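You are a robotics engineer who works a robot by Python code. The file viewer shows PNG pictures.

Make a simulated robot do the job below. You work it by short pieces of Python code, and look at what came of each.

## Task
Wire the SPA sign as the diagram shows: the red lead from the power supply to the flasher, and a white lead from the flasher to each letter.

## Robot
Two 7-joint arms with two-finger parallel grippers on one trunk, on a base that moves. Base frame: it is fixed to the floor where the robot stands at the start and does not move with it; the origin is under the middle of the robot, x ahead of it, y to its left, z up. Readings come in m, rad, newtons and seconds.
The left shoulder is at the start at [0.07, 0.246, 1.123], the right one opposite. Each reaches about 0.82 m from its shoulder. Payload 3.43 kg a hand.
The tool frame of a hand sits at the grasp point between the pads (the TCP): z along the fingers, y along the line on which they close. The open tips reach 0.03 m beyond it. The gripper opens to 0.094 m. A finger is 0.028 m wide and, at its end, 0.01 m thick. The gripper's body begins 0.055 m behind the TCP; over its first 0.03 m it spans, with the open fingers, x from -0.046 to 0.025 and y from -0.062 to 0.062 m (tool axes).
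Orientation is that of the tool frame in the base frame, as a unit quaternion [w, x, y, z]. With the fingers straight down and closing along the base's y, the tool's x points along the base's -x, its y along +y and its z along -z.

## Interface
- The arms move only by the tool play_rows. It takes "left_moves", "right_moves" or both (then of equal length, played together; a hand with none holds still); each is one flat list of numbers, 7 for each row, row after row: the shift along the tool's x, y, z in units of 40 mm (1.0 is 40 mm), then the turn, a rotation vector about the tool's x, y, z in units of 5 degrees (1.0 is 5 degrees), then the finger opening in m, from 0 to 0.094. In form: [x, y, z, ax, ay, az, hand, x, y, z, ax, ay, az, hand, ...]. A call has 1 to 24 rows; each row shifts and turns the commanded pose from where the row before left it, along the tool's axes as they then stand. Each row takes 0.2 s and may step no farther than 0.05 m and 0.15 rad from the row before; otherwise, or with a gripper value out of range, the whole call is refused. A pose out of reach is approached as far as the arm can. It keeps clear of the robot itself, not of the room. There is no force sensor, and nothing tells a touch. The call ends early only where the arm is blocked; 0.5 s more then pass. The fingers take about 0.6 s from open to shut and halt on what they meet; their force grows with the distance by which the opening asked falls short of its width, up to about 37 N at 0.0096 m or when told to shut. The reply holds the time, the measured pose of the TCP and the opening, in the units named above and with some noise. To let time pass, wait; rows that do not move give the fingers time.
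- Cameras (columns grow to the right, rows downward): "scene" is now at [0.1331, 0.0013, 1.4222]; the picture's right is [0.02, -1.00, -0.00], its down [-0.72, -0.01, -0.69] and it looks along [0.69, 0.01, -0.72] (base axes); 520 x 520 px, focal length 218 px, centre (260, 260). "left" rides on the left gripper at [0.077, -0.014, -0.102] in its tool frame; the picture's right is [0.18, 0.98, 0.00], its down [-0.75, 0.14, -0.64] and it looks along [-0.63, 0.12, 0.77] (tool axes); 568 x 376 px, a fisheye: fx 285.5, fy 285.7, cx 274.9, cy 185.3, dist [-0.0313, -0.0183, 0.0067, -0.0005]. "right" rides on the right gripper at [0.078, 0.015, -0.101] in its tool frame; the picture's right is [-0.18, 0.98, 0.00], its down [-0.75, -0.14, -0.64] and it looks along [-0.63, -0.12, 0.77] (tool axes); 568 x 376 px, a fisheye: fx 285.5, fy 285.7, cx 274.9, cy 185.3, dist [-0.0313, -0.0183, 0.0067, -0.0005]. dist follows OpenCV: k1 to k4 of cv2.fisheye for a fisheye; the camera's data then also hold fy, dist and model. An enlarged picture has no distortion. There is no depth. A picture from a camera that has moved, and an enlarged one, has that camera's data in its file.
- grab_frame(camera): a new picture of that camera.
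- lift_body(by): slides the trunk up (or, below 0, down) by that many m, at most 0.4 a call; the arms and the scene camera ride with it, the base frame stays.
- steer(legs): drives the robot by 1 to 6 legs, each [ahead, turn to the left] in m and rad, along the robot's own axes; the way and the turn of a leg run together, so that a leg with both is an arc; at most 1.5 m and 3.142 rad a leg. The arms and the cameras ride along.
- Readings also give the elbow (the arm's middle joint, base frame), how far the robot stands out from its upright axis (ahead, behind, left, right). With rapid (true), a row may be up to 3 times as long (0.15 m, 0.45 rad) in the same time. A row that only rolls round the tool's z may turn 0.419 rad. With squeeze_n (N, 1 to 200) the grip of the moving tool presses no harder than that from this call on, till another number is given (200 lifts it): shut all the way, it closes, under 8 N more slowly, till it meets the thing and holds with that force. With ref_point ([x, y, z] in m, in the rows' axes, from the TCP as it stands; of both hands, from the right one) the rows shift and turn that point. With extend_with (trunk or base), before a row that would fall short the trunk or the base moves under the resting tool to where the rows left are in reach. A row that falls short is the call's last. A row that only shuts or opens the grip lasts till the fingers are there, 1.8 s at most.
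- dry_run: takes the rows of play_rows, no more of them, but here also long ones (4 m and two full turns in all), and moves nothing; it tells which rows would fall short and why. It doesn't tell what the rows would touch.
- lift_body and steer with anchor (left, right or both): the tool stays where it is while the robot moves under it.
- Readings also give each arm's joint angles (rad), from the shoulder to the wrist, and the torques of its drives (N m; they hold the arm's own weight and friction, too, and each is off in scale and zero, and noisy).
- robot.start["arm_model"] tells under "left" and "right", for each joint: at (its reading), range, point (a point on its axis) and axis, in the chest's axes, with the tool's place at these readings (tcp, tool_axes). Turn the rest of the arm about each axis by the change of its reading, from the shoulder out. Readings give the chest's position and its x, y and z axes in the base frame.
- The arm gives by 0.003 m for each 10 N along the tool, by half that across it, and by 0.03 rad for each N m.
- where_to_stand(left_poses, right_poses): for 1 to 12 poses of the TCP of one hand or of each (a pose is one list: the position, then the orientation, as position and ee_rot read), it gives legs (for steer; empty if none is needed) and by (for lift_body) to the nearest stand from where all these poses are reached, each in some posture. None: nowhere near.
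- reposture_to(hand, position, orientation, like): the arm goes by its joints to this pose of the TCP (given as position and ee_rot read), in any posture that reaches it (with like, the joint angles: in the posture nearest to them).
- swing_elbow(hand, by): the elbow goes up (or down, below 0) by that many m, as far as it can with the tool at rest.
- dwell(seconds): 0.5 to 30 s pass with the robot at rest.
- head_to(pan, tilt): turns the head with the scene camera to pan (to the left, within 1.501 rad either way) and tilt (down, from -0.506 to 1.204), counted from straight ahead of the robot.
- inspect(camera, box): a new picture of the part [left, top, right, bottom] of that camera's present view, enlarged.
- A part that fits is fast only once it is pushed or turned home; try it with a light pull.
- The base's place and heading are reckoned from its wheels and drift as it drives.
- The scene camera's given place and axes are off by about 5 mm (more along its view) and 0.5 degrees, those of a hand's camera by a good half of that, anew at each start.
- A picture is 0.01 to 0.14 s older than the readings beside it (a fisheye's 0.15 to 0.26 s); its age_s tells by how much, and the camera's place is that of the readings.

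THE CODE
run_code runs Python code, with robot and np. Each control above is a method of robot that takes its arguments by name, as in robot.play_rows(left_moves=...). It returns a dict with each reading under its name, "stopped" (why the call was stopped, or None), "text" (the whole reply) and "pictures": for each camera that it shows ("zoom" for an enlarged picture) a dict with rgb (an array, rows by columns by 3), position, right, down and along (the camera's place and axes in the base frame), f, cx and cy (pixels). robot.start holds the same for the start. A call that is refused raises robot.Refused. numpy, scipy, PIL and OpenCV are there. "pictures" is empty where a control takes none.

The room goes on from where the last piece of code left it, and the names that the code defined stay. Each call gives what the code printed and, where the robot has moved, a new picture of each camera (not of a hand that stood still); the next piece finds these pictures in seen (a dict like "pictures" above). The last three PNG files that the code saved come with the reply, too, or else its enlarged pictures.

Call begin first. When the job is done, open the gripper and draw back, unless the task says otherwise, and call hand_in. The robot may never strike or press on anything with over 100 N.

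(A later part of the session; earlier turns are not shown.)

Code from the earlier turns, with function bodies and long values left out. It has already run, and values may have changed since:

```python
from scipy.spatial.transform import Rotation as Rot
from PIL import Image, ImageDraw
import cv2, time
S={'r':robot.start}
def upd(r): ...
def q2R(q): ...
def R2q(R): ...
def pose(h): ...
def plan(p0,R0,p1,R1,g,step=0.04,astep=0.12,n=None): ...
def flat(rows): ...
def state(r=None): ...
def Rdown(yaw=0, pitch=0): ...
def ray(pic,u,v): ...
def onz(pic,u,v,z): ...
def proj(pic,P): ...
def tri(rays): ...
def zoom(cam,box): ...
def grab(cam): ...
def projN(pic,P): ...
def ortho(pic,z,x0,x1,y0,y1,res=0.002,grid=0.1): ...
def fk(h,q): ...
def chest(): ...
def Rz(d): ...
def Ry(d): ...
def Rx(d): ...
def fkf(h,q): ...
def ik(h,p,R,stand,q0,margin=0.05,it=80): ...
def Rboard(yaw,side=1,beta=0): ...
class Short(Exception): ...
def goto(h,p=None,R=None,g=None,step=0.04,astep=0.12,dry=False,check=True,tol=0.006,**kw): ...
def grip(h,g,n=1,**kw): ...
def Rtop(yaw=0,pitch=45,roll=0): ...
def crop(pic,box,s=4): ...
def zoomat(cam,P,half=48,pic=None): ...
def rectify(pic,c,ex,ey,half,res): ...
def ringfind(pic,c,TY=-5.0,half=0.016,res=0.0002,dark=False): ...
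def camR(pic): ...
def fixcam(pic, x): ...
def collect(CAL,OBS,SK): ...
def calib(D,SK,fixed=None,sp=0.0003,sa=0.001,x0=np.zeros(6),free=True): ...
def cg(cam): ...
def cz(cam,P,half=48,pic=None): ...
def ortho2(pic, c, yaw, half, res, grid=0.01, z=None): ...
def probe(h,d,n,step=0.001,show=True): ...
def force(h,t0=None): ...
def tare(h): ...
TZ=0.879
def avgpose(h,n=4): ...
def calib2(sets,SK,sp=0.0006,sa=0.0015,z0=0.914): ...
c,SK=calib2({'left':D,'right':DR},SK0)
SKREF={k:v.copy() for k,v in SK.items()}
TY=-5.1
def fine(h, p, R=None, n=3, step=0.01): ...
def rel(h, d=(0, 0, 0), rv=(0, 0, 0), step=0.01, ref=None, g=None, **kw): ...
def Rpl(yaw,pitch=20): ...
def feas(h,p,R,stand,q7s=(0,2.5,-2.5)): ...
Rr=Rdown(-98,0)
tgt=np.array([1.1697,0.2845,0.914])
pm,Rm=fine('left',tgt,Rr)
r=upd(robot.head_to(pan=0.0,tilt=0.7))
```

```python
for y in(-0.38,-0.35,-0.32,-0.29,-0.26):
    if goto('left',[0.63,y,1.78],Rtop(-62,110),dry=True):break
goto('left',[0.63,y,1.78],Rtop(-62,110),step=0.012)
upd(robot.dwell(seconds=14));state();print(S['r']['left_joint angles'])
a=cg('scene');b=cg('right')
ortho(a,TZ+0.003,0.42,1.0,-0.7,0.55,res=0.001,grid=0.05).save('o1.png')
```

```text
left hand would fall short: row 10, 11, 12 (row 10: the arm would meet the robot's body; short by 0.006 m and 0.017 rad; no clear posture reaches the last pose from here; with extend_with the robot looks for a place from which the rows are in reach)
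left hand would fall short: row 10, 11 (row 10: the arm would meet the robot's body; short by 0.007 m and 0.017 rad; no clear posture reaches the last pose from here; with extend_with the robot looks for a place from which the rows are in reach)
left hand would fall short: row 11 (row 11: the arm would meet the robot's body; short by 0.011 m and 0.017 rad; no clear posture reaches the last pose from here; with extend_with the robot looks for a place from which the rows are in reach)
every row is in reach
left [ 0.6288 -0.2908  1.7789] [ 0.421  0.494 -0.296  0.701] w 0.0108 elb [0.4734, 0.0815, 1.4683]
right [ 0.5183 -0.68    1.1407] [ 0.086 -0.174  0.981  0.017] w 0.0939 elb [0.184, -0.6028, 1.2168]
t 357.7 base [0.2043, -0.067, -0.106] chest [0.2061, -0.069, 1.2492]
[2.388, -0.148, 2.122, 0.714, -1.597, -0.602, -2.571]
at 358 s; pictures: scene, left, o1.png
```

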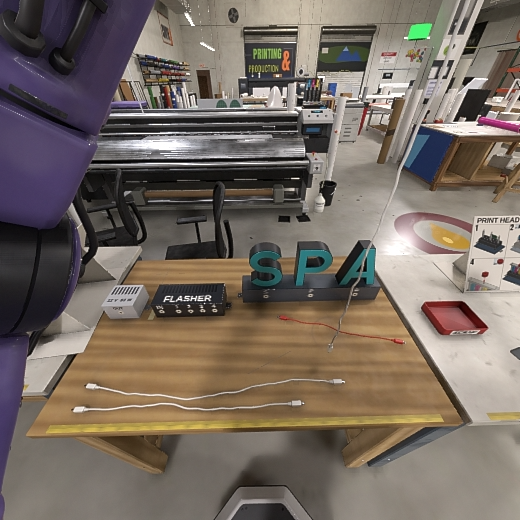

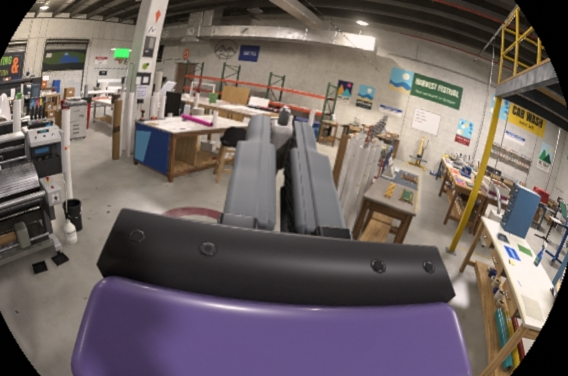

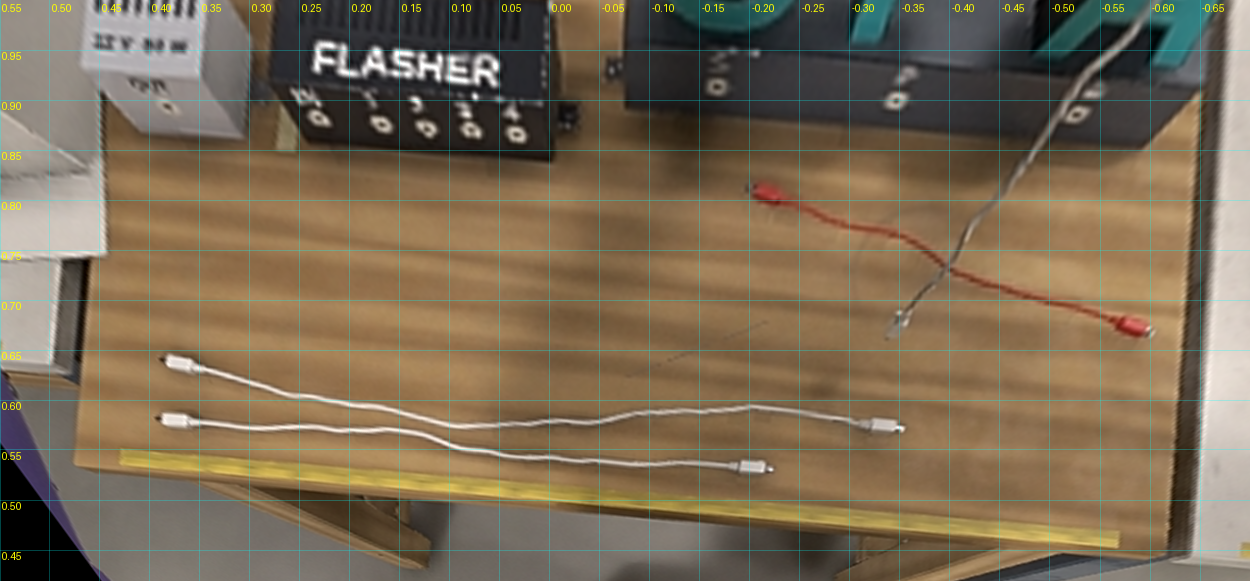

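```python
r=upd(robot.steer(legs=[[0,-0.26]]));state()
p,R=pose('left')
for x in(0.63,0.615,0.60):
    if goto('left',[x,p[1],1.74],R,dry=True):break
goto('left',[x,p[1],1.74],R,step=0.01)
upd(robot.dwell(seconds=14));state()
a=cg('scene')
ortho(a,TZ+0.02,0.42,1.0,-0.7,0.55,res=0.001,grid=0.05).save('o1.png')
```

```text
left [ 0.5587 -0.39    1.7794] [ 0.506  0.452 -0.356  0.642] w 0.0108 elb [0.5019, 0.0105, 1.4647]
right [ 0.3533 -0.7393  1.1403] [ 0.088 -0.047  0.995  0.007] w 0.0939 elb [0.0502, -0.5782, 1.2161]
t 359.5 base [0.2072, -0.07, -0.358] chest [0.2041, -0.0691, 1.2488]
every row is in reach
left [ 0.6315 -0.3904  1.7393] [ 0.506  0.452 -0.356  0.642] w 0.0108 elb [0.5443, 0.018, 1.4402]
right [ 0.3538 -0.7391  1.1403] [ 0.088 -0.047  0.995  0.007] w 0.0939 elb [0.0502, -0.5782, 1.2161]
t 377.0 base [0.2072, -0.07, -0.358] chest [0.2053, -0.0701, 1.2478]
at 377 s; pictures: scene, right, left, o1.png
```

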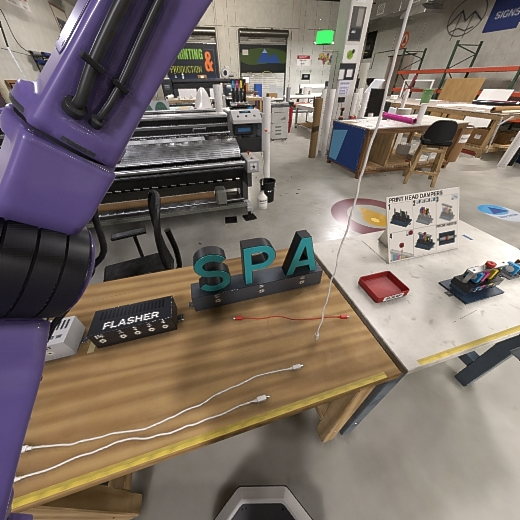

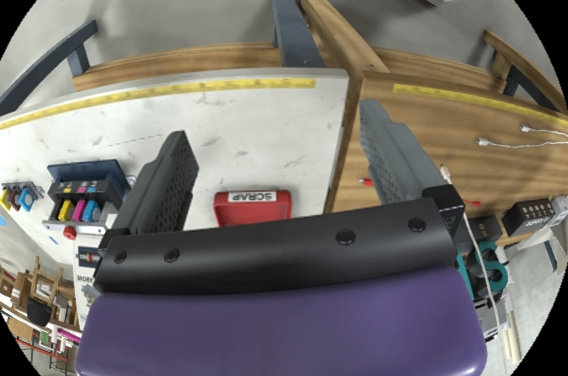

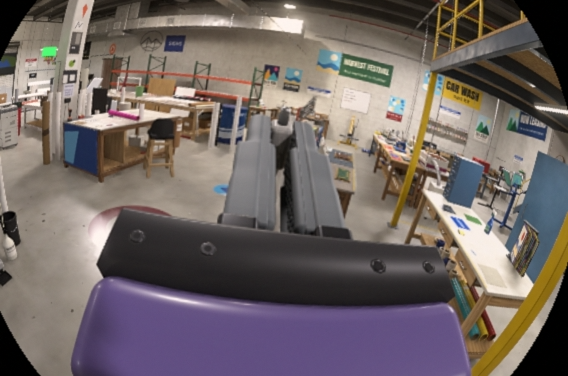

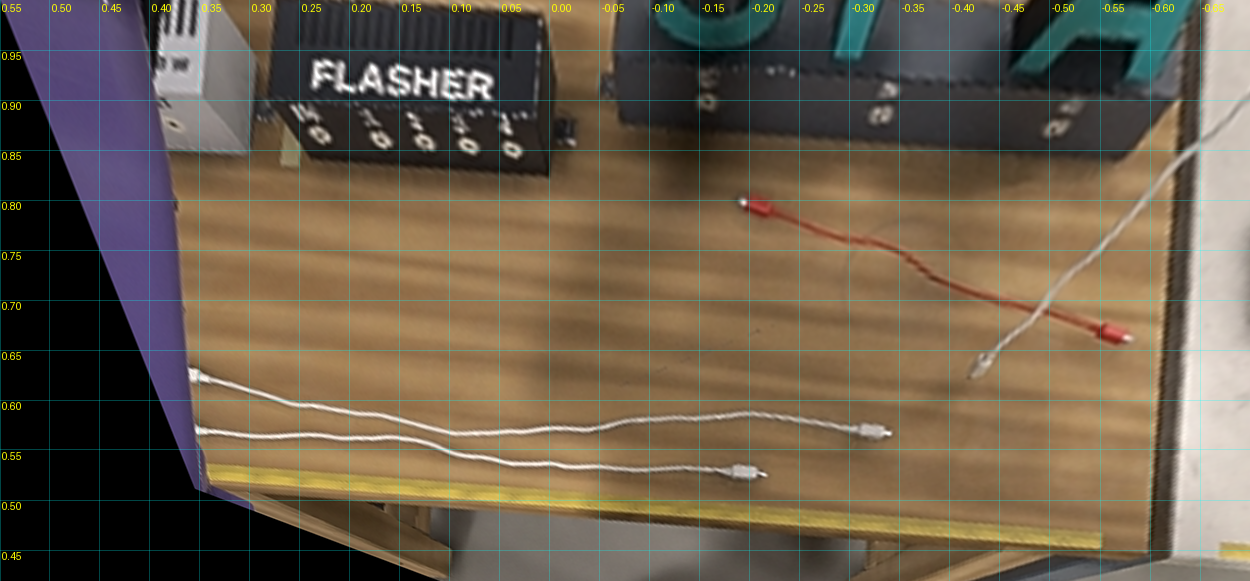

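```python
goto('left',[0.635,-0.37,1.71],R,step=0.008)
goto('left',[0.655,-0.22,1.66],Rtop(-55,100),step=0.012)
goto('left',[0.68,-0.04,1.53],Rtop(-25,85),step=0.015)
goto('left',[0.70,0.11,1.37],Rtop(15,55),step=0.015,astep=0.08)
print(S['r']['left_joint angles'])
r=upd(robot.head_to(pan=0.25,tilt=0.75))
```

```text
[2.555, 1.302, 1.424, 2.314, -0.822, -2.539, -0.775]
at 391 s; pictures: scene, left
```

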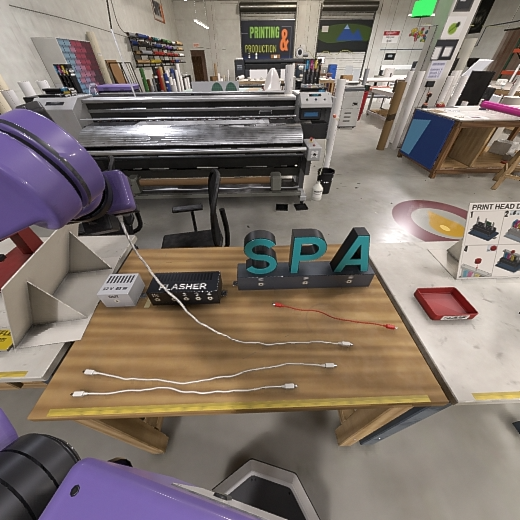

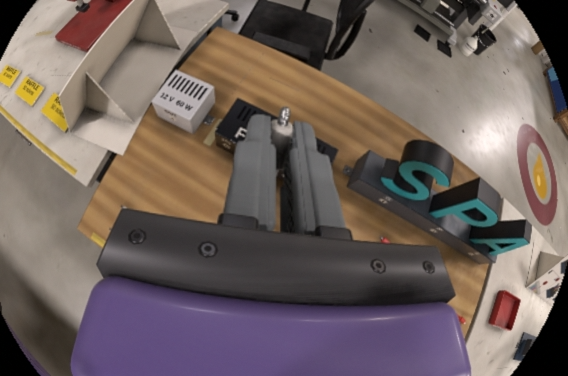

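```python
for p,yw,pt in[([0.70,0.23,1.18],50,22),([0.70,0.31,1.03],70,5),([0.70,0.35,0.94],76,0),([0.70,0.352,0.914],76,0)]:
    goto('left',p,Rtop(yw,pt),step=0.015,astep=0.08);print(S['r']['left_joint angles'])
grip('left',0.034,2)
goto('left',[0.70,0.34,1.0],Rtop(76,0),step=0.02)
goto('left',[0.72,0.12,1.12],Rdown(-60,10))
r=upd(robot.steer(legs=[[0,0.27]]))
r=upd(robot.head_to(pan=0.0,tilt=0.8));state()
a=cg('scene')
ortho(a,TZ+0.003,0.42,1.0,-0.7,0.55,res=0.001,grid=0.05).save('o1.png')
```

```text
[2.473, 1.747, 1.082, 2.279, -0.616, -2.765, -0.278]
[2.464, 2.1, 0.859, 2.059, -1.098, -2.36, -0.632]
[2.562, 2.272, 0.714, 1.871, -1.368, -2.15, -0.894]
[2.557, 2.279, 0.663, 1.826, -1.447, -2.053, -0.96]
width 0.0337
left [0.6535 0.2447 1.1183] [ 0.079  0.378  0.922 -0.031] w 0.0337 elb [0.3526, 0.4567, 1.2557]
right [ 0.5246 -0.6755  1.1406] [ 0.085 -0.179  0.98   0.018] w 0.0939 elb [0.1879, -0.6047, 1.2124]
t 407.3 base [0.2066, -0.0677, -0.092] chest [0.2042, -0.0686, 1.2476]
at 407 s; pictures: scene, right, left, o1.png
```

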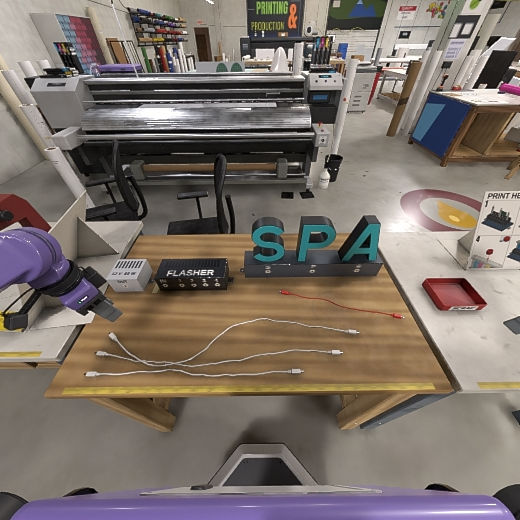

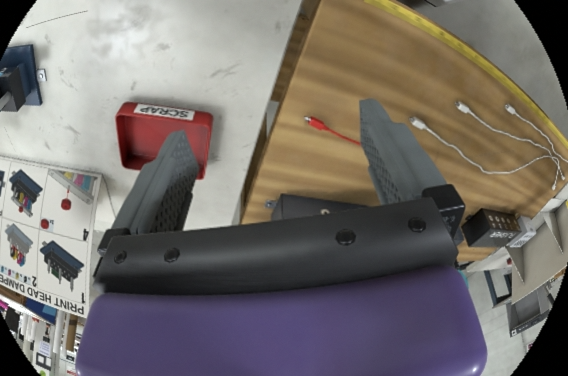

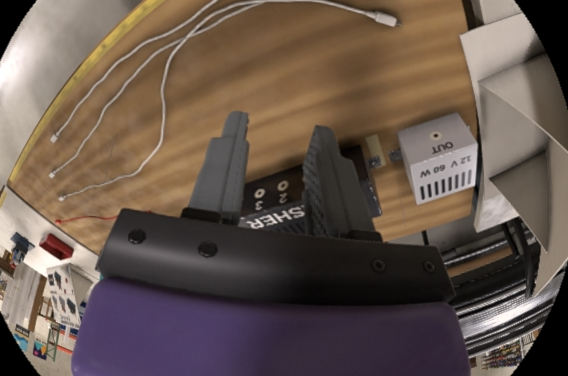

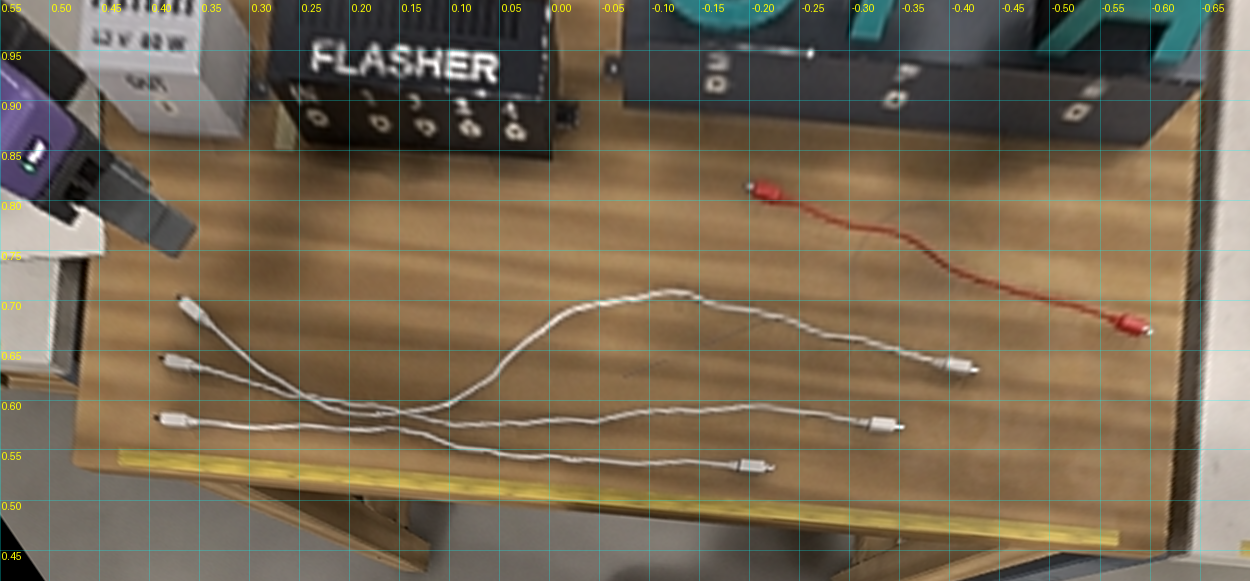

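```python
r=upd(robot.lift_body(by=-0.09))
def seesock(h,n,pic=None,half=0.03):
    z=cz(h,SK[n],48,pic)
    P,s=ringfind(z,SK[n],TY,half=half,dark=(n=='OUT'))
    u,v=proj(z,P);return onz(z,u,v,0.914),s,z
def fitT(obs):
    ns=list(obs);A=np.array([SKREF[n][:2] for n in ns]);B=np.array([obs[n][:2] for n in ns])
    a=A-A.mean(0);b=B-B.mean(0)
    th=np.arctan2((a[:,0]*b[:,1]-a[:,1]*b[:,0]).sum(),(a*b).sum())
    R2=Rz(np.degrees(th))[:2,:2];t=B.mean(0)-R2@A.mean(0)
    print('turn',np.degrees(th),'res mm',np.round((A@R2.T+t-B)*1000,1).tolist())
    global TY
    TY=-5.1+np.degrees(th)
    for n in SKREF: SK[n]=np.r_[R2@SKREF[n][:2]+t,0.914]
    print({n:np.round(SK[n],4).tolist() for n in SK})
goto('left',[0.78,0.17,0.99],Rdown(-5,12),g=0.094)
goto('right',[0.66,-0.45,1.05],Rdown(10,10))
goto('right',[0.79,-0.30,0.99],Rdown(-5,12))
upd(robot.dwell(seconds=0.6))
obs={}
for h,n in[('left','1'),('left','2'),('right','P'),('right','S')]:
    P,s,z=seesock(h,n,half=0.03);print(n,P,s,P-SKREF[n]);obs[n]=P
```

```text
1 [0.86506234 0.15284405 0.914     ] 0.9668598771095276 [-4.93533671e-05 -1.23890245e-03 -4.94643184e-05]
2 [0.86091573 0.11005122 0.914     ] 0.9502465128898621 [-4.34094176e-04 -1.02258111e-03  4.76206624e-05]
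P [ 0.87891094 -0.33446992  0.914     ] 0.9480876326560974 [-0.00105184  0.00034815 -0.0001662 ]
S [ 0.89484909 -0.16565024  0.914     ] 0.9453854560852051 [-8.12807208e-04  1.43446261e-05  5.46468543e-05]
at 415 s; pictures: scene, right, left, 487_zoom.png, 489_zoom.png, 491_zoom.png
```

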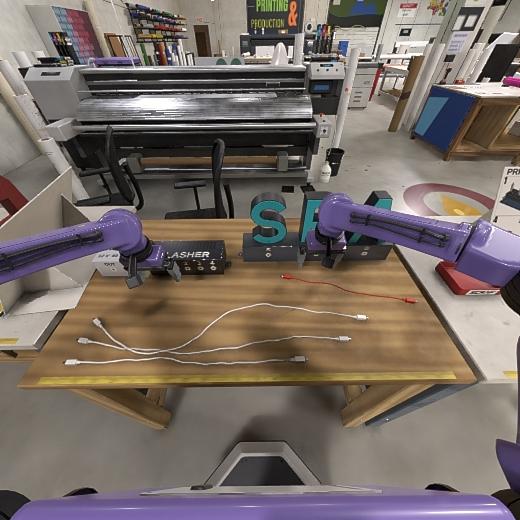

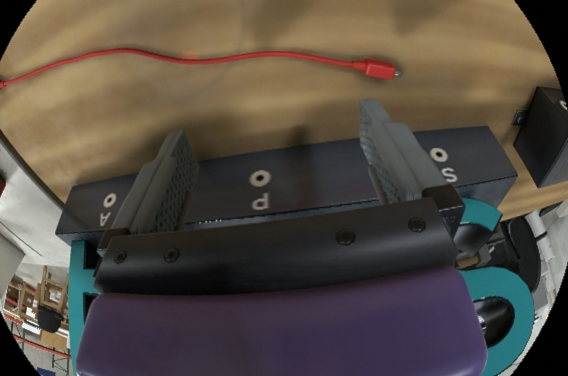

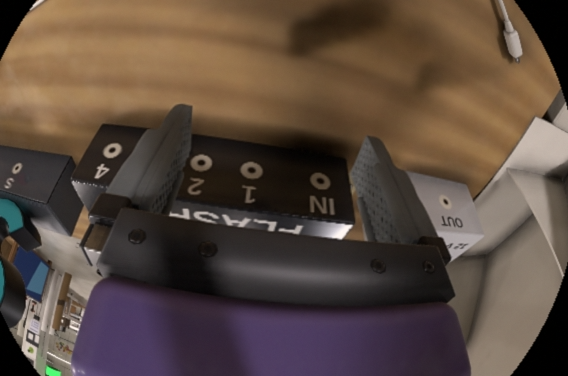

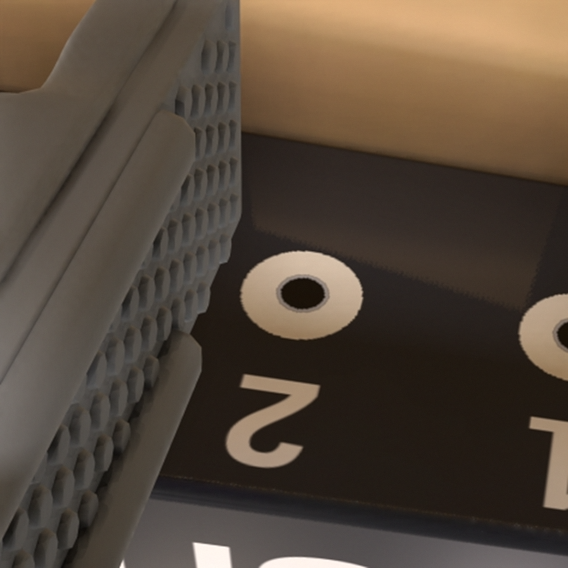

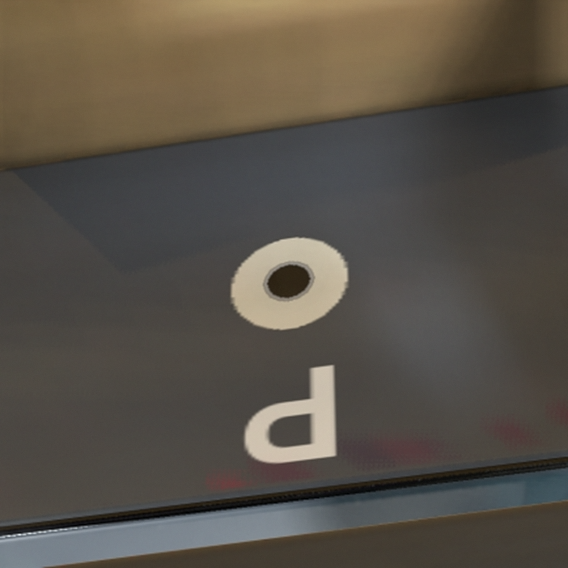

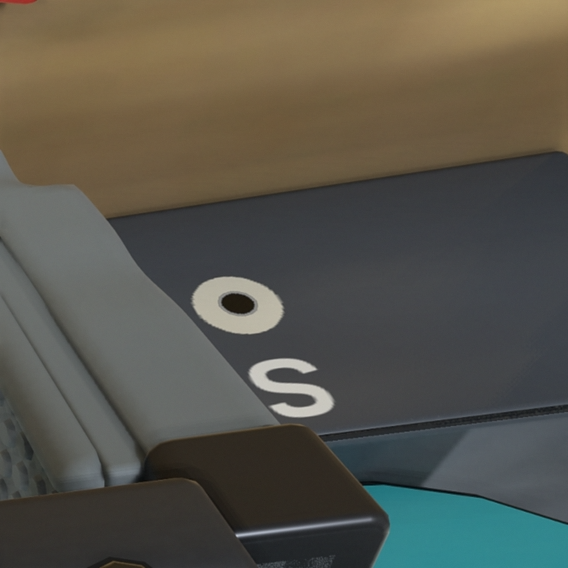

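```python
fitT(obs)
AX=TZ+0.0065
def uvec(yaw): return Rz(yaw)@np.array([1.,0,0])
def hover(h,tip,yaw,pitch=15,dz=0.06,g=0.05,name='o1.png'):
    c=np.r_[tip[:2],AX]-0.022*uvec(yaw)
    goto(h,np.r_[tip[:2],0.913+dz]+0.0*uvec(yaw),Rdown(yaw,pitch-10),g=g);upd(robot.dwell(seconds=0.6))
    z=cz(h,c,55)
    Image.fromarray(ortho2(z,c,yaw,0.04,0.00014)).save(name);S['hov']=(c,yaw,z);print(S['r'][h+'_joint angles'])
def readplug(tip,rear):
    # (ahead,left) in mm in the last top view
    c,yaw,z=S['hov'];f=lambda q:c+Rz(yaw)@np.array([q[0],q[1],0])/1000
    T,Q=f(tip),f(rear);d=T-Q;yw=yaw+np.degrees(np.arctan2(tip[1]-rear[1],tip[0]-rear[0]))
    print('tip',np.round(T,4),'yaw',round(yw,1),'len',round(np.linalg.norm(d),4));return T,yw
def pick(h,T,yw,pitch=15,lead=0.004,g=0.03,clear=0.001):
    th=np.radians(pitch);R=Rdown(yw,pitch)
    back=0.010+lead+0.03*np.sin(th)+0.014*np.cos(th)-0.0008
    zt=0.8797+0.03*np.cos(th)+0.014*np.sin(th)-0.003*(np.cos(th)+np.sin(th)-1)+clear
    tgt=np.r_[(T-back*uvec(yw))[:2],zt]
    goto(h,tgt+[0,0,0.025],R,g=g,step=0.02)
    pm,Rm=fine(h,tgt+[0,0,0.003],R,n=4)
    tare(h);rel(h,tgt-pm,Rot.from_matrix(R@Rm.T).as_rotvec());print('force',np.round(force(h),1))
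    pm,Rm,_=avgpose(h,2);print('err mm',np.round((pm-tgt)*1000,1))
    grip(h,0.0,2)
    S['tip_'+h]=Rm.T@(np.r_[T[:2],AX]-pm);S['tip_'+h][1]=0;S['ax_'+h]=Rdown(0,pitch).T@np.array([1.,0,0]);S['pitch_'+h]=pitch
    print('tip in tool',np.round(S['tip_'+h],4))
goto('left',[0.72,0.30,1.05],Rdown(-20,10))
hover('right',np.array([0.815,-0.19]),72)
```

```text
turn -0.09326314988557266 res mm [[-0.2, 0.8], [0.1, 0.6], [0.0, -0.8], [0.1, -0.5]]
{'1': [0.8649, 0.1536, 0.914], '2': [0.861, 0.1106, 0.914], '3': [0.857, 0.0677, 0.914], '4': [0.8529, 0.0247, 0.914], 'A': [0.8643, -0.5041, 0.914], 'IN': [0.87, 0.2134, 0.914], 'OUT': [0.8823, 0.3571, 0.914], 'P': [0.8789, -0.3353, 0.914], 'S': [0.8949, -0.1662, 0.914]}
[1.658, 0.25, 1.426, 1.025, -0.852, -1.731, -0.058]
at 420 s; pictures: scene, right, left, o1.png
```

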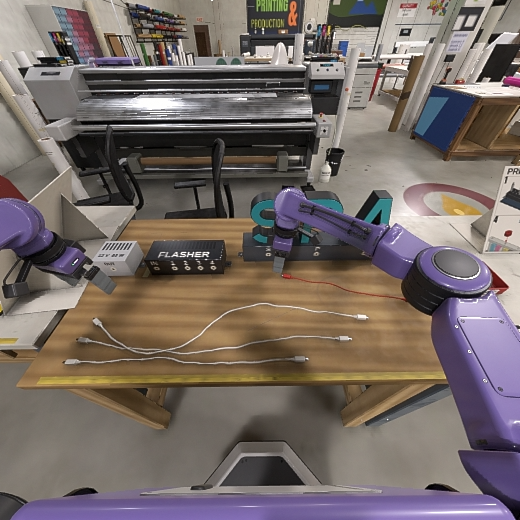

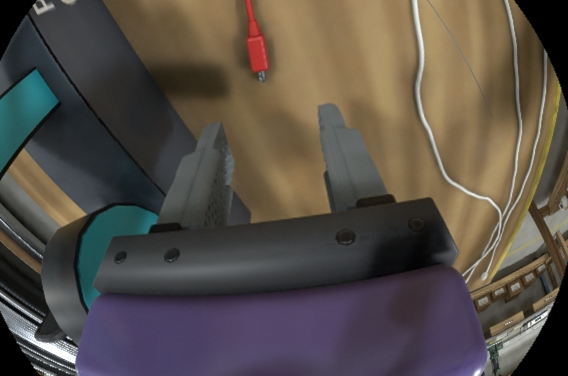

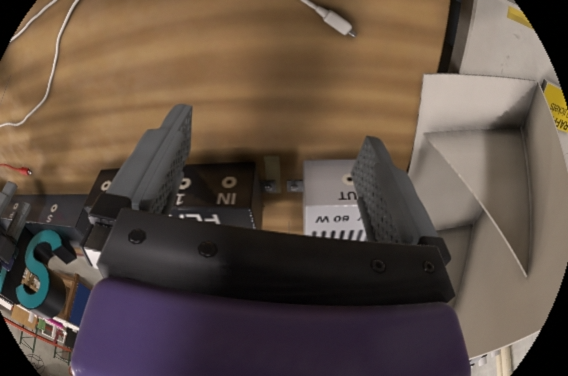

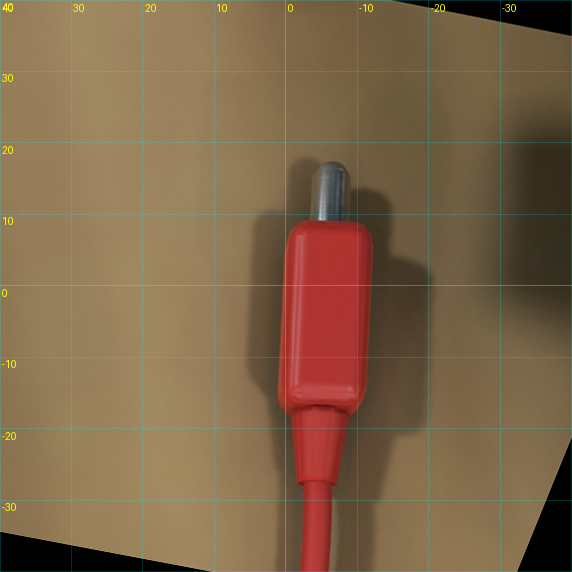

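```python
T,yw=readplug((17.3,-6.4),(-27.6,-4.3))
pick('right',T,yw)
z=zoom('right',[225,60,335,170])
p,R=pose('right')
goto('right',p+[-0.01,0,0.04],R,step=0.015)
for y in(0.08,0.05,0.02,-0.01):
    if goto('right',[0.765,y,0.94],Rdown(55,15),dry=True):break
goto('right',[0.765,y,0.94],Rdown(55,15),step=0.015);state()
```

```text
tip [ 0.8196 -0.1964  0.8855] yaw 69.3 len 0.0449
force [-1.1 -1.   1.4]
err mm [-0.3  1.  -0.1]
width 0.0108
tip in tool [-0.0255  0.      0.0348]
every row is in reach
left [0.7196 0.2986 1.0509] [ 0.084  0.172  0.981 -0.014] w 0.0936 elb [0.3848, 0.4435, 1.1887]
right [0.7621 0.0799 0.9404] [ 0.12  -0.456  0.88   0.061] w 0.0108 elb [0.5251, -0.2212, 1.1575]
t 432.5 base [0.2066, -0.0677, -0.092] chest [0.2053, -0.0692, 1.1476]
at 432 s; pictures: scene, right, 513_zoom.png
```

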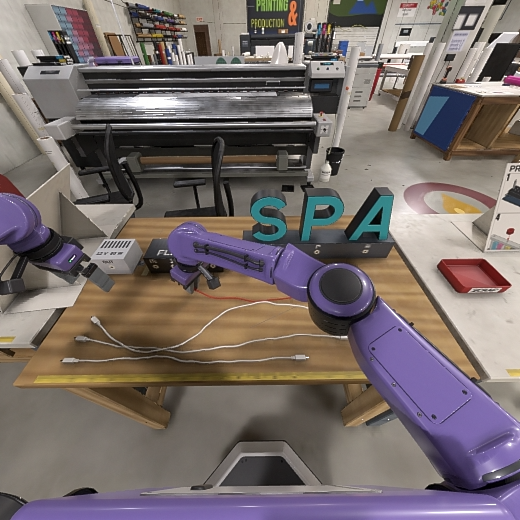

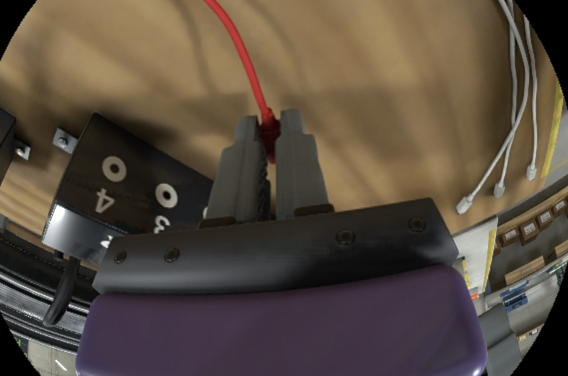

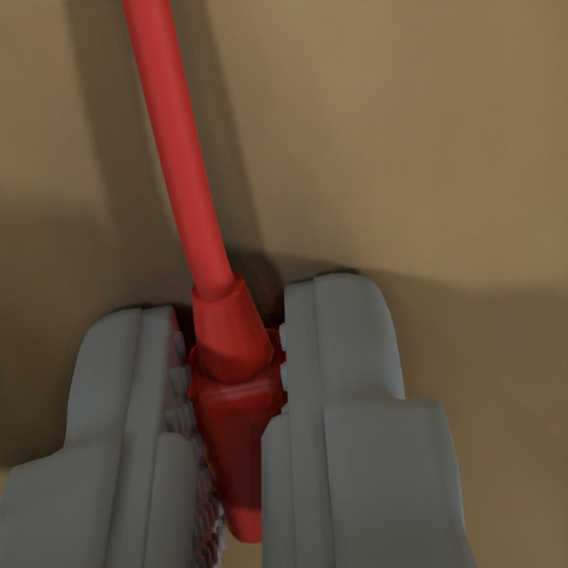

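```python
def tipw(h):
    p,R=pose(h);return p+R@S['tip_'+h]
z1=cz('right',tipw('right'),48);print(proj(z1,tipw('right')))
goto('left',[0.76,0.25,0.96],Rdown(-85,25));upd(robot.dwell(seconds=0.6))
z2=cz('left',tipw('right'),48);print(proj(z2,tipw('right')))
```

```text
[281.66831504 289.19654692]
[292.17630214 283.352034  ]
at 436 s; pictures: scene, left, 521_zoom.png, 526_zoom.png
```

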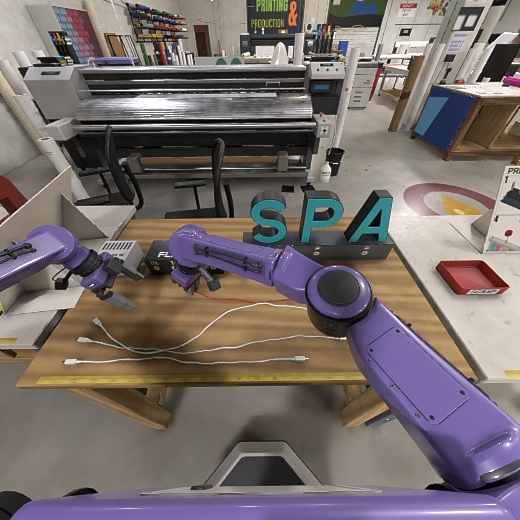

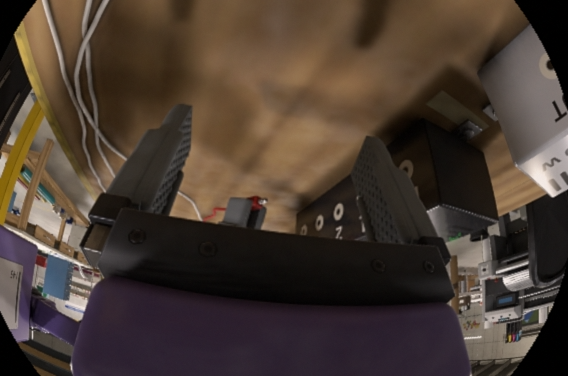

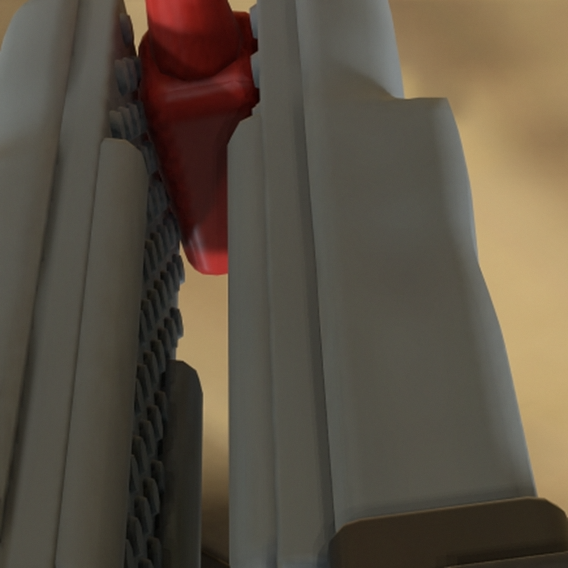

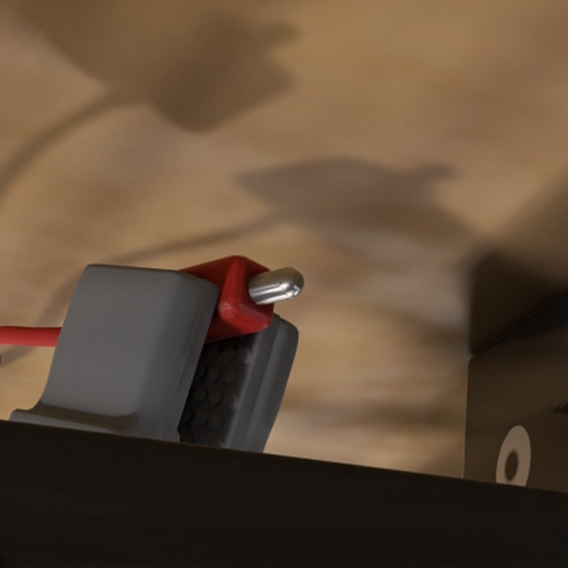

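```python
goto('left',[0.72,0.32,1.05],Rdown(-30,10))
goto('right',[0.765,0.08,0.9145],Rdown(55,15),step=0.01)
grip('right',0.03,2);Tr=tipw('right')
goto('right',[0.75,0.05,0.99],Rdown(55,15),step=0.02)
goto('right',[0.70,-0.25,1.05],Rdown(50,10),g=0.094)
goto('left',[0.74,0.18,1.02],Rdown(20,5),g=0.05)
hover('left',Tr,55)
```

```text
width 0.0297
[2.171, 0.579, 0.75, 1.569, -0.73, -1.4, 2.154]
at 448 s; pictures: scene, right, left, o1.png
```

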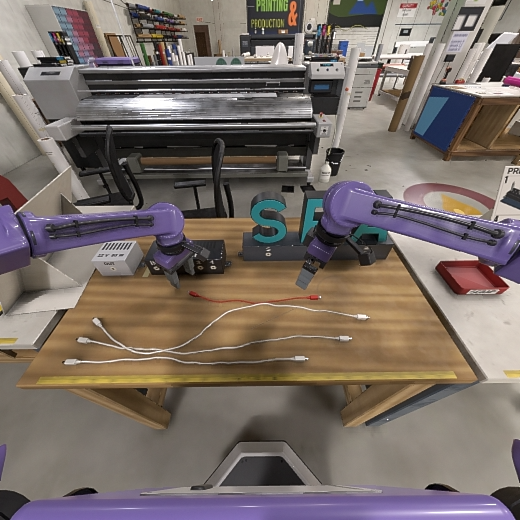

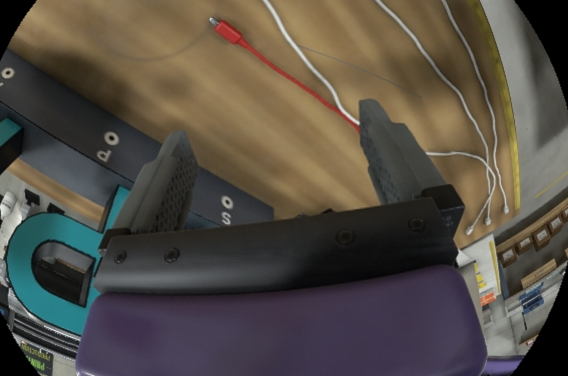

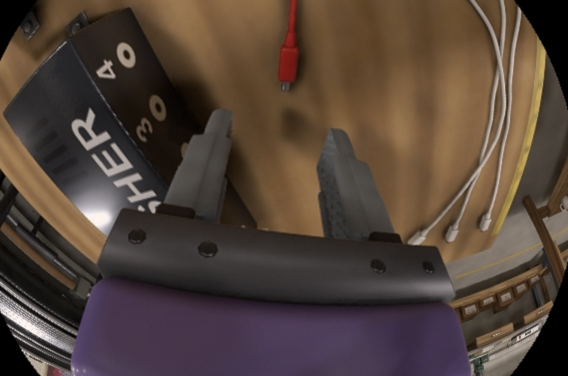

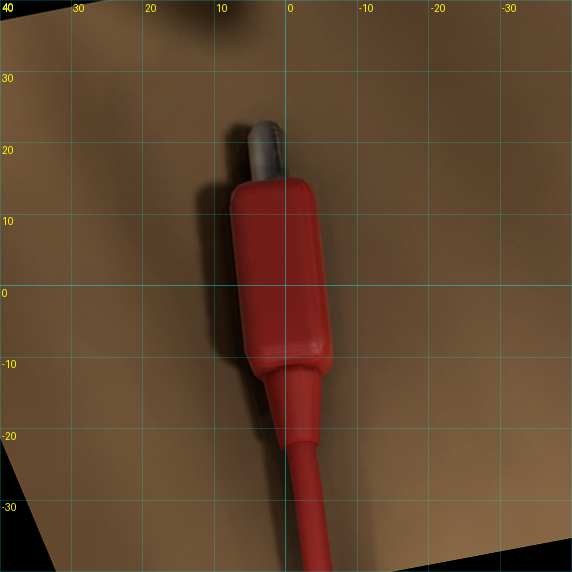

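```python
T,yw=readplug((23,2.9),(-22.3,-1.9))
pick('left',T,yw)
def front(h,n,gap,dz=0):
    R=Rdown(TY,S['pitch_'+h]);return SK[n]-gap*uvec(TY)+[0,0,dz]-R@S['tip_'+h],R
p,R=pose('left')
goto('left',p+[-0.005,0.01,0.04],R,step=0.015)
goto('left',[0.78,0.30,0.955],Rdown(30,15),step=0.015)
pf,Rf=front('left','OUT',0.015)
goto('left',pf-0.02*uvec(TY),Rf,step=0.015)
pm,Rm=fine('left',pf,Rf,n=4);rel('left',pf-pm,Rot.from_matrix(Rf@Rm.T).as_rotvec())
for y in(0.12,0.09,0.06,0.03):
    if goto('right',[0.80,y,0.97],Rdown(72,45),dry=True):break
goto('right',[0.80,y,0.97],Rdown(72,45));upd(robot.dwell(seconds=0.6))
v1=cz('right',SK['OUT']-0.012*uvec(TY),48);z1=cz('left',SK['OUT'],48);state()
```

```text
tip [0.7843 0.1075 0.8855] yaw 61.0 len 0.0456
force [-0.1  0.5  0.5]
err mm [ 1.7 -0.3  0. ]
width 0.0109
tip in tool [-0.0258  0.      0.035 ]
every row is in reach
left [0.8335 0.3617 0.9419] [ 0.13   0.048  0.99  -0.004] w 0.0109 elb [0.4614, 0.4034, 1.2117]
right [0.7985 0.1203 0.9692] [ 0.308 -0.542  0.75   0.221] w 0.0932 elb [0.5337, -0.2573, 1.1256]
t 467.7 base [0.2065, -0.0677, -0.092] chest [0.2042, -0.07, 1.1544]
at 468 s; pictures: scene, right, left, 575_zoom.png, 577_zoom.png
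```

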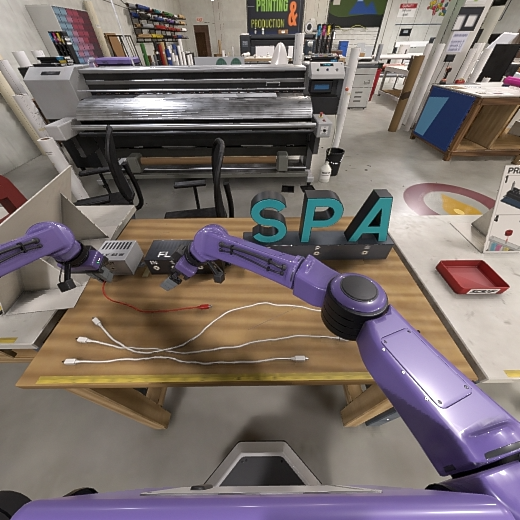

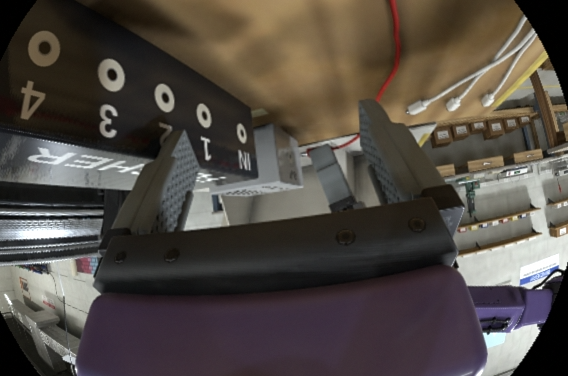

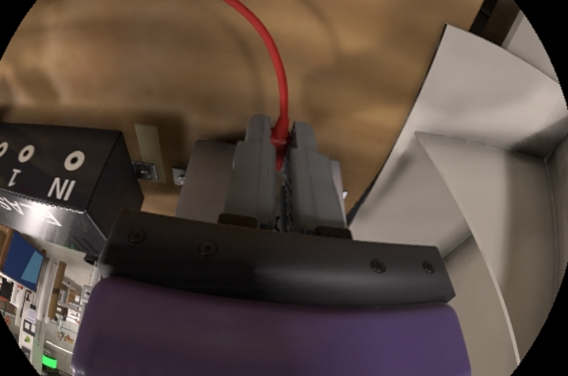

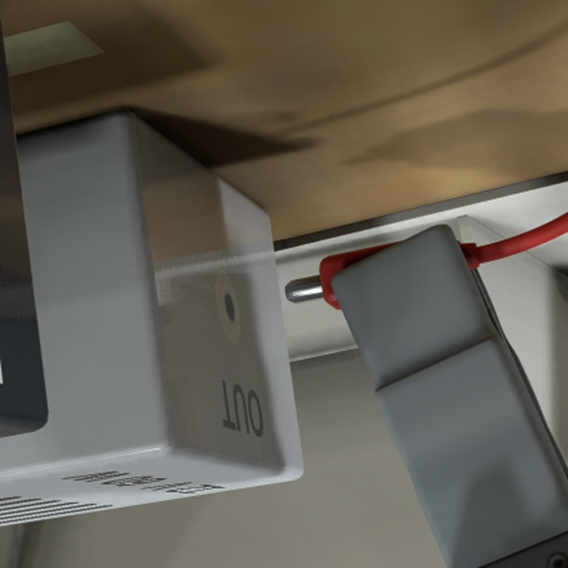

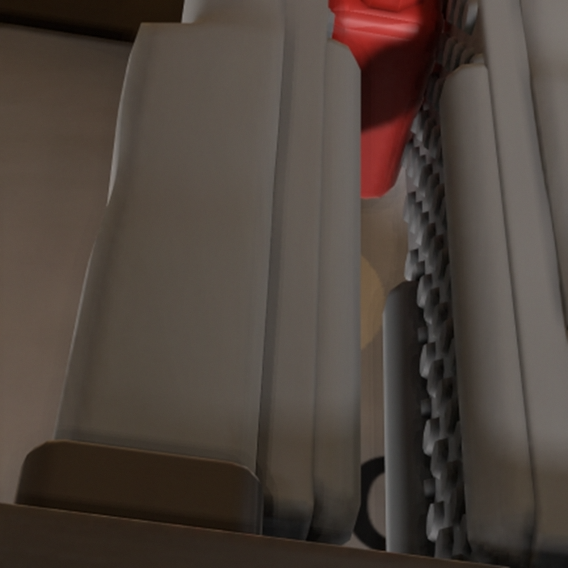

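```python
def lock(v,n):
    # shift the camera so that the socket is seen exactly at SK[n]
    P,s=ringfind(v,SK[n],TY,half=0.016 if n!='OUT' else 0.013,dark=(n=='OUT'))
    o=np.array(v['position']);d=(P-o)/np.linalg.norm(P-o);e=SK[n]-P;e=e-d*(e@d)
    q=dict(v);q['position']=o+e;print(n,'match',round(s,2),'shift mm',np.round(e*1000,1));return q
def sideview(v,n,x0=-0.045,x1=0.012,zh=0.016,res=0.0001):
    u=uvec(TY);xs=np.arange(x0,x1,res);zs=np.arange(zh,-zh,-res);X,Z=np.meshgrid(xs,zs)
    P=SK[n]+X[...,None]*u+Z[...,None]*np.array([0,0,1.])
    a,b=projN(v,P)
    im=Image.fromarray(cv2.remap(np.ascontiguousarray(v['rgb']),a.astype(np.float32),b.astype(np.float32),cv2.INTER_CUBIC));
    im=Image.fromarray((255*(np.array(im)/255.)**0.7).astype(np.uint8));d=ImageDraw.Draw(im,'RGBA')
    for t in np.arange(-0.04,0.011,0.005):
        s=(t-x0)/res;d.line([(s,0),(s,im.height)],fill=(0,255,255,120 if abs(t)<1e-6 else 40));d.text((s+2,2),'%d'%round(t*1000),fill=(255,255,0,255))
    for t in np.arange(-0.015,0.016,0.005):
        s=(zh-t)/res;d.line([(0,s),(im.width,s)],fill=(0,255,255,120 if abs(t)<1e-6 else 40));d.text((2,s+1),'%d'%round(t*1000),fill=(255,255,0,255))
    return np.array(im)
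def showviews(vs,n,name='s.png'):
    S['vs']=[lock(v,n) for v in vs];S['vn']=n
    Image.fromarray(np.vstack([sideview(v,n) for v in S['vs']])).save(name)
def solve(pix,x0=-0.045,zh=0.016,res=0.0001):
    # pix: per view, pixel of the centre of the pin's round end in the stacked picture
    n=S['vn'];rays=[]
    for k,(v,(a,b)) in enumerate(zip(S['vs'],pix)):
        b=b-320*k;P=SK[n]+(x0+a*res)*uvec(TY)+[0,0,zh-b*res];o=np.array(v['position']);rays.append((o,(P-o)/np.linalg.norm(P-o)))
    P,r=tri(rays);e=Rz(-TY)@(P-SK[n])+[0.0025,0,0];print('tip rel. socket (ahead,left,up) mm',np.round(e*1000,2),r);return e
goto('right',[0.68,0.13,1.02],Rdown(50,38));upd(robot.dwell(seconds=0.6))
v2=cz('right',SK['OUT']-0.012*uvec(TY),48)
showviews([v1,v2],'OUT');Image.fromarray(v2['rgb']).save('a.png');print(v1['position'],v2['position'])
```

```text
OUT match 0.98 shift mm [-0.2 -0.1 -0.8]
OUT match 0.97 shift mm [ 0.  -0.6 -1.2]
[0.74580956 0.00504532 0.9911671 ] [0.59203658 0.04342456 1.05599694]
at 470 s; pictures: scene, right, s.png, a.png
```

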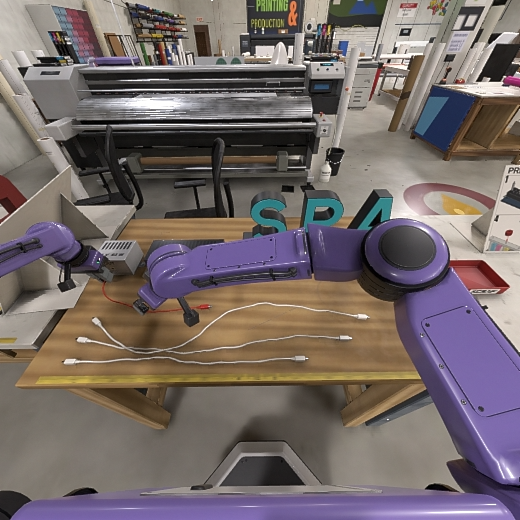

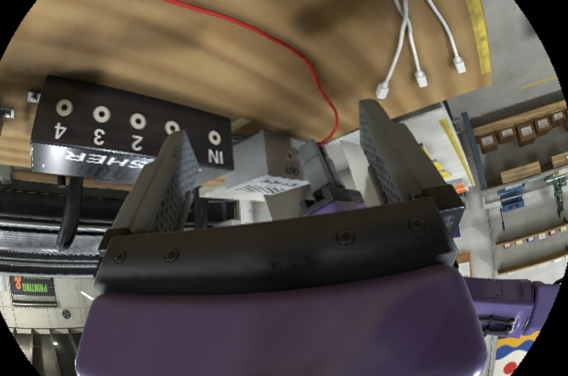

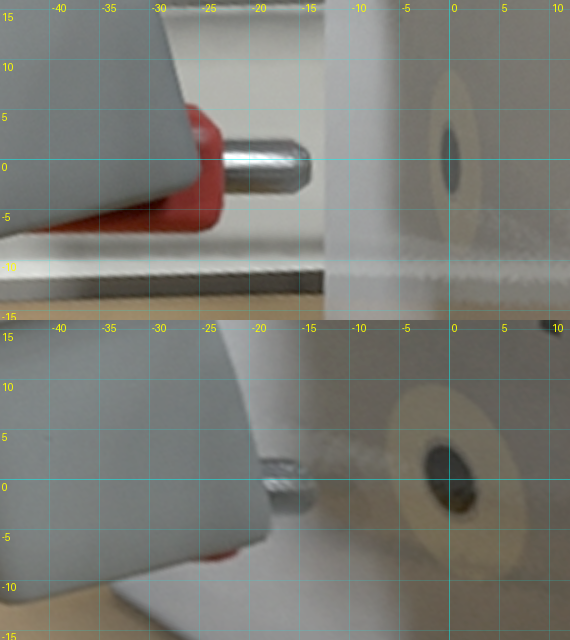

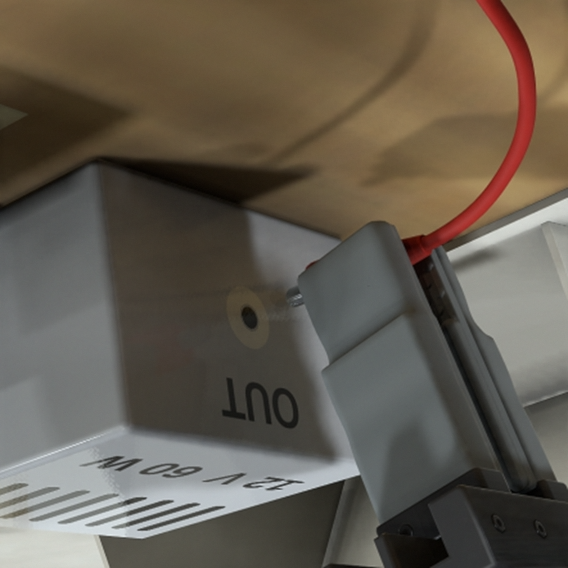

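```python
e=solve([(286,166),(284,486)])
goto('right',[0.80,0.12,0.97],Rdown(72,45))
def push(h,steps,fmax=25):
    u=uvec(TY)
    for s in steps:
        rel(h,u*s*0.001);f=Rz(-TY)@force(h);t=Rz(-TY)@(tipw(h)-SK[S['vn']])
        print('step',s,'tip mm',np.round(t*1000,1),'F',np.round(f,1),'w',S['r'][h+'_gripper_width'])
        if np.linalg.norm(f)>fmax:print('force limit');break
rel('left',Rz(TY)@np.array([0.008,-e[1]*0.5,-e[2]]));tare('left')
push('left',[3,2,2,2])
upd(robot.dwell(seconds=0.5));v1=cz('right',SK['OUT']-0.012*uvec(TY),48);showviews([v1],'OUT')
```

```text
tip rel. socket (ahead,left,up) mm [-13.83   0.36  -0.71] [0.0, 0.0]
step 3 tip mm [-3.8  0.3  1.1] F [-3.6 -0.3  2.2] w 0.0109
step 2 tip mm [-2.8  0.4  1.9] F [-3.  -0.2  2. ] w 0.0109
step 2 tip mm [-1.2  1.8  1.6] F [-3.1 -0.1  2.2] w 0.0109
step 2 tip mm [1.2 0.7 1.5] F [-4.9  0.9  2.8] w 0.0109
OUT match 0.67 shift mm [-1.3  0.6  0.2]
at 474 s; pictures: scene, right, left, s.png
```

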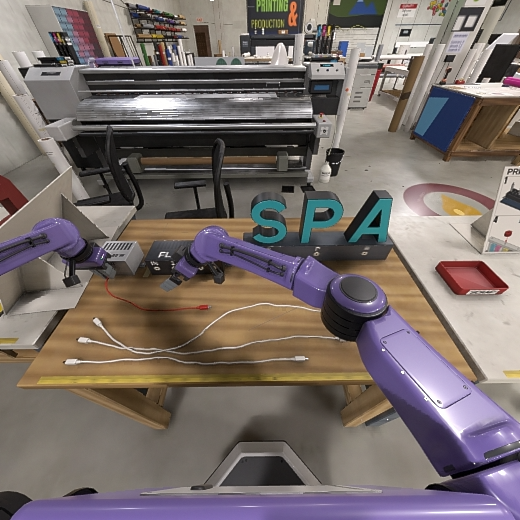

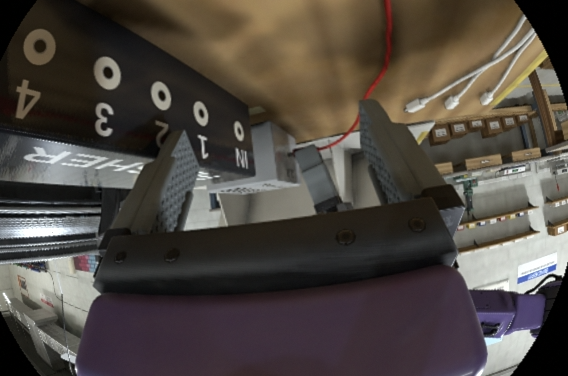

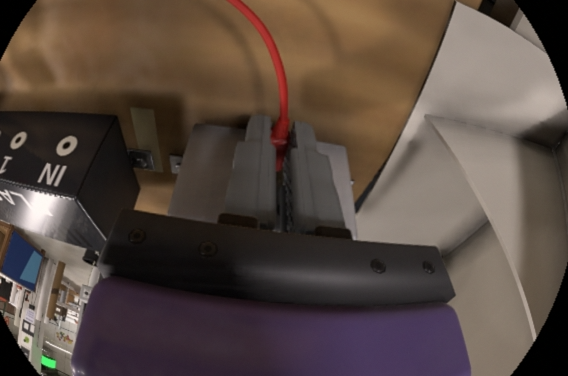

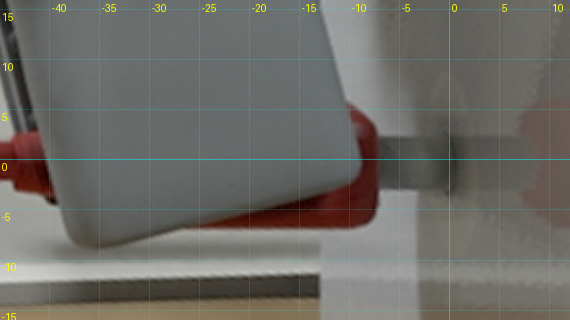

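```python
push('left',[2,2,2,1.5,1.5],fmax=22)
upd(robot.dwell(seconds=0.5));v1=cz('right',SK['OUT']-0.012*uvec(TY),48)
Image.fromarray(sideview(v1,'OUT')).save('s.png')
```

```text
step 2 tip mm [1. 2. 0.] F [-7.1  1.2  3. ] w 0.0109
step 2 tip mm [3.8 1.4 2.2] F [-8.2  0.6  2.3] w 0.0109
step 2 tip mm [3.8 0.7 2.2] F [-10.9   0.4   2.1] w 0.0109
step 1.5 tip mm [5.  0.1 0.7] F [-13.7  -0.    2.5] w 0.0109
step 1.5 tip mm [7.9 1.2 1.8] F [-10.7   0.4   2. ] w 0.0109
at 477 s; pictures: scene, left, s.png
```

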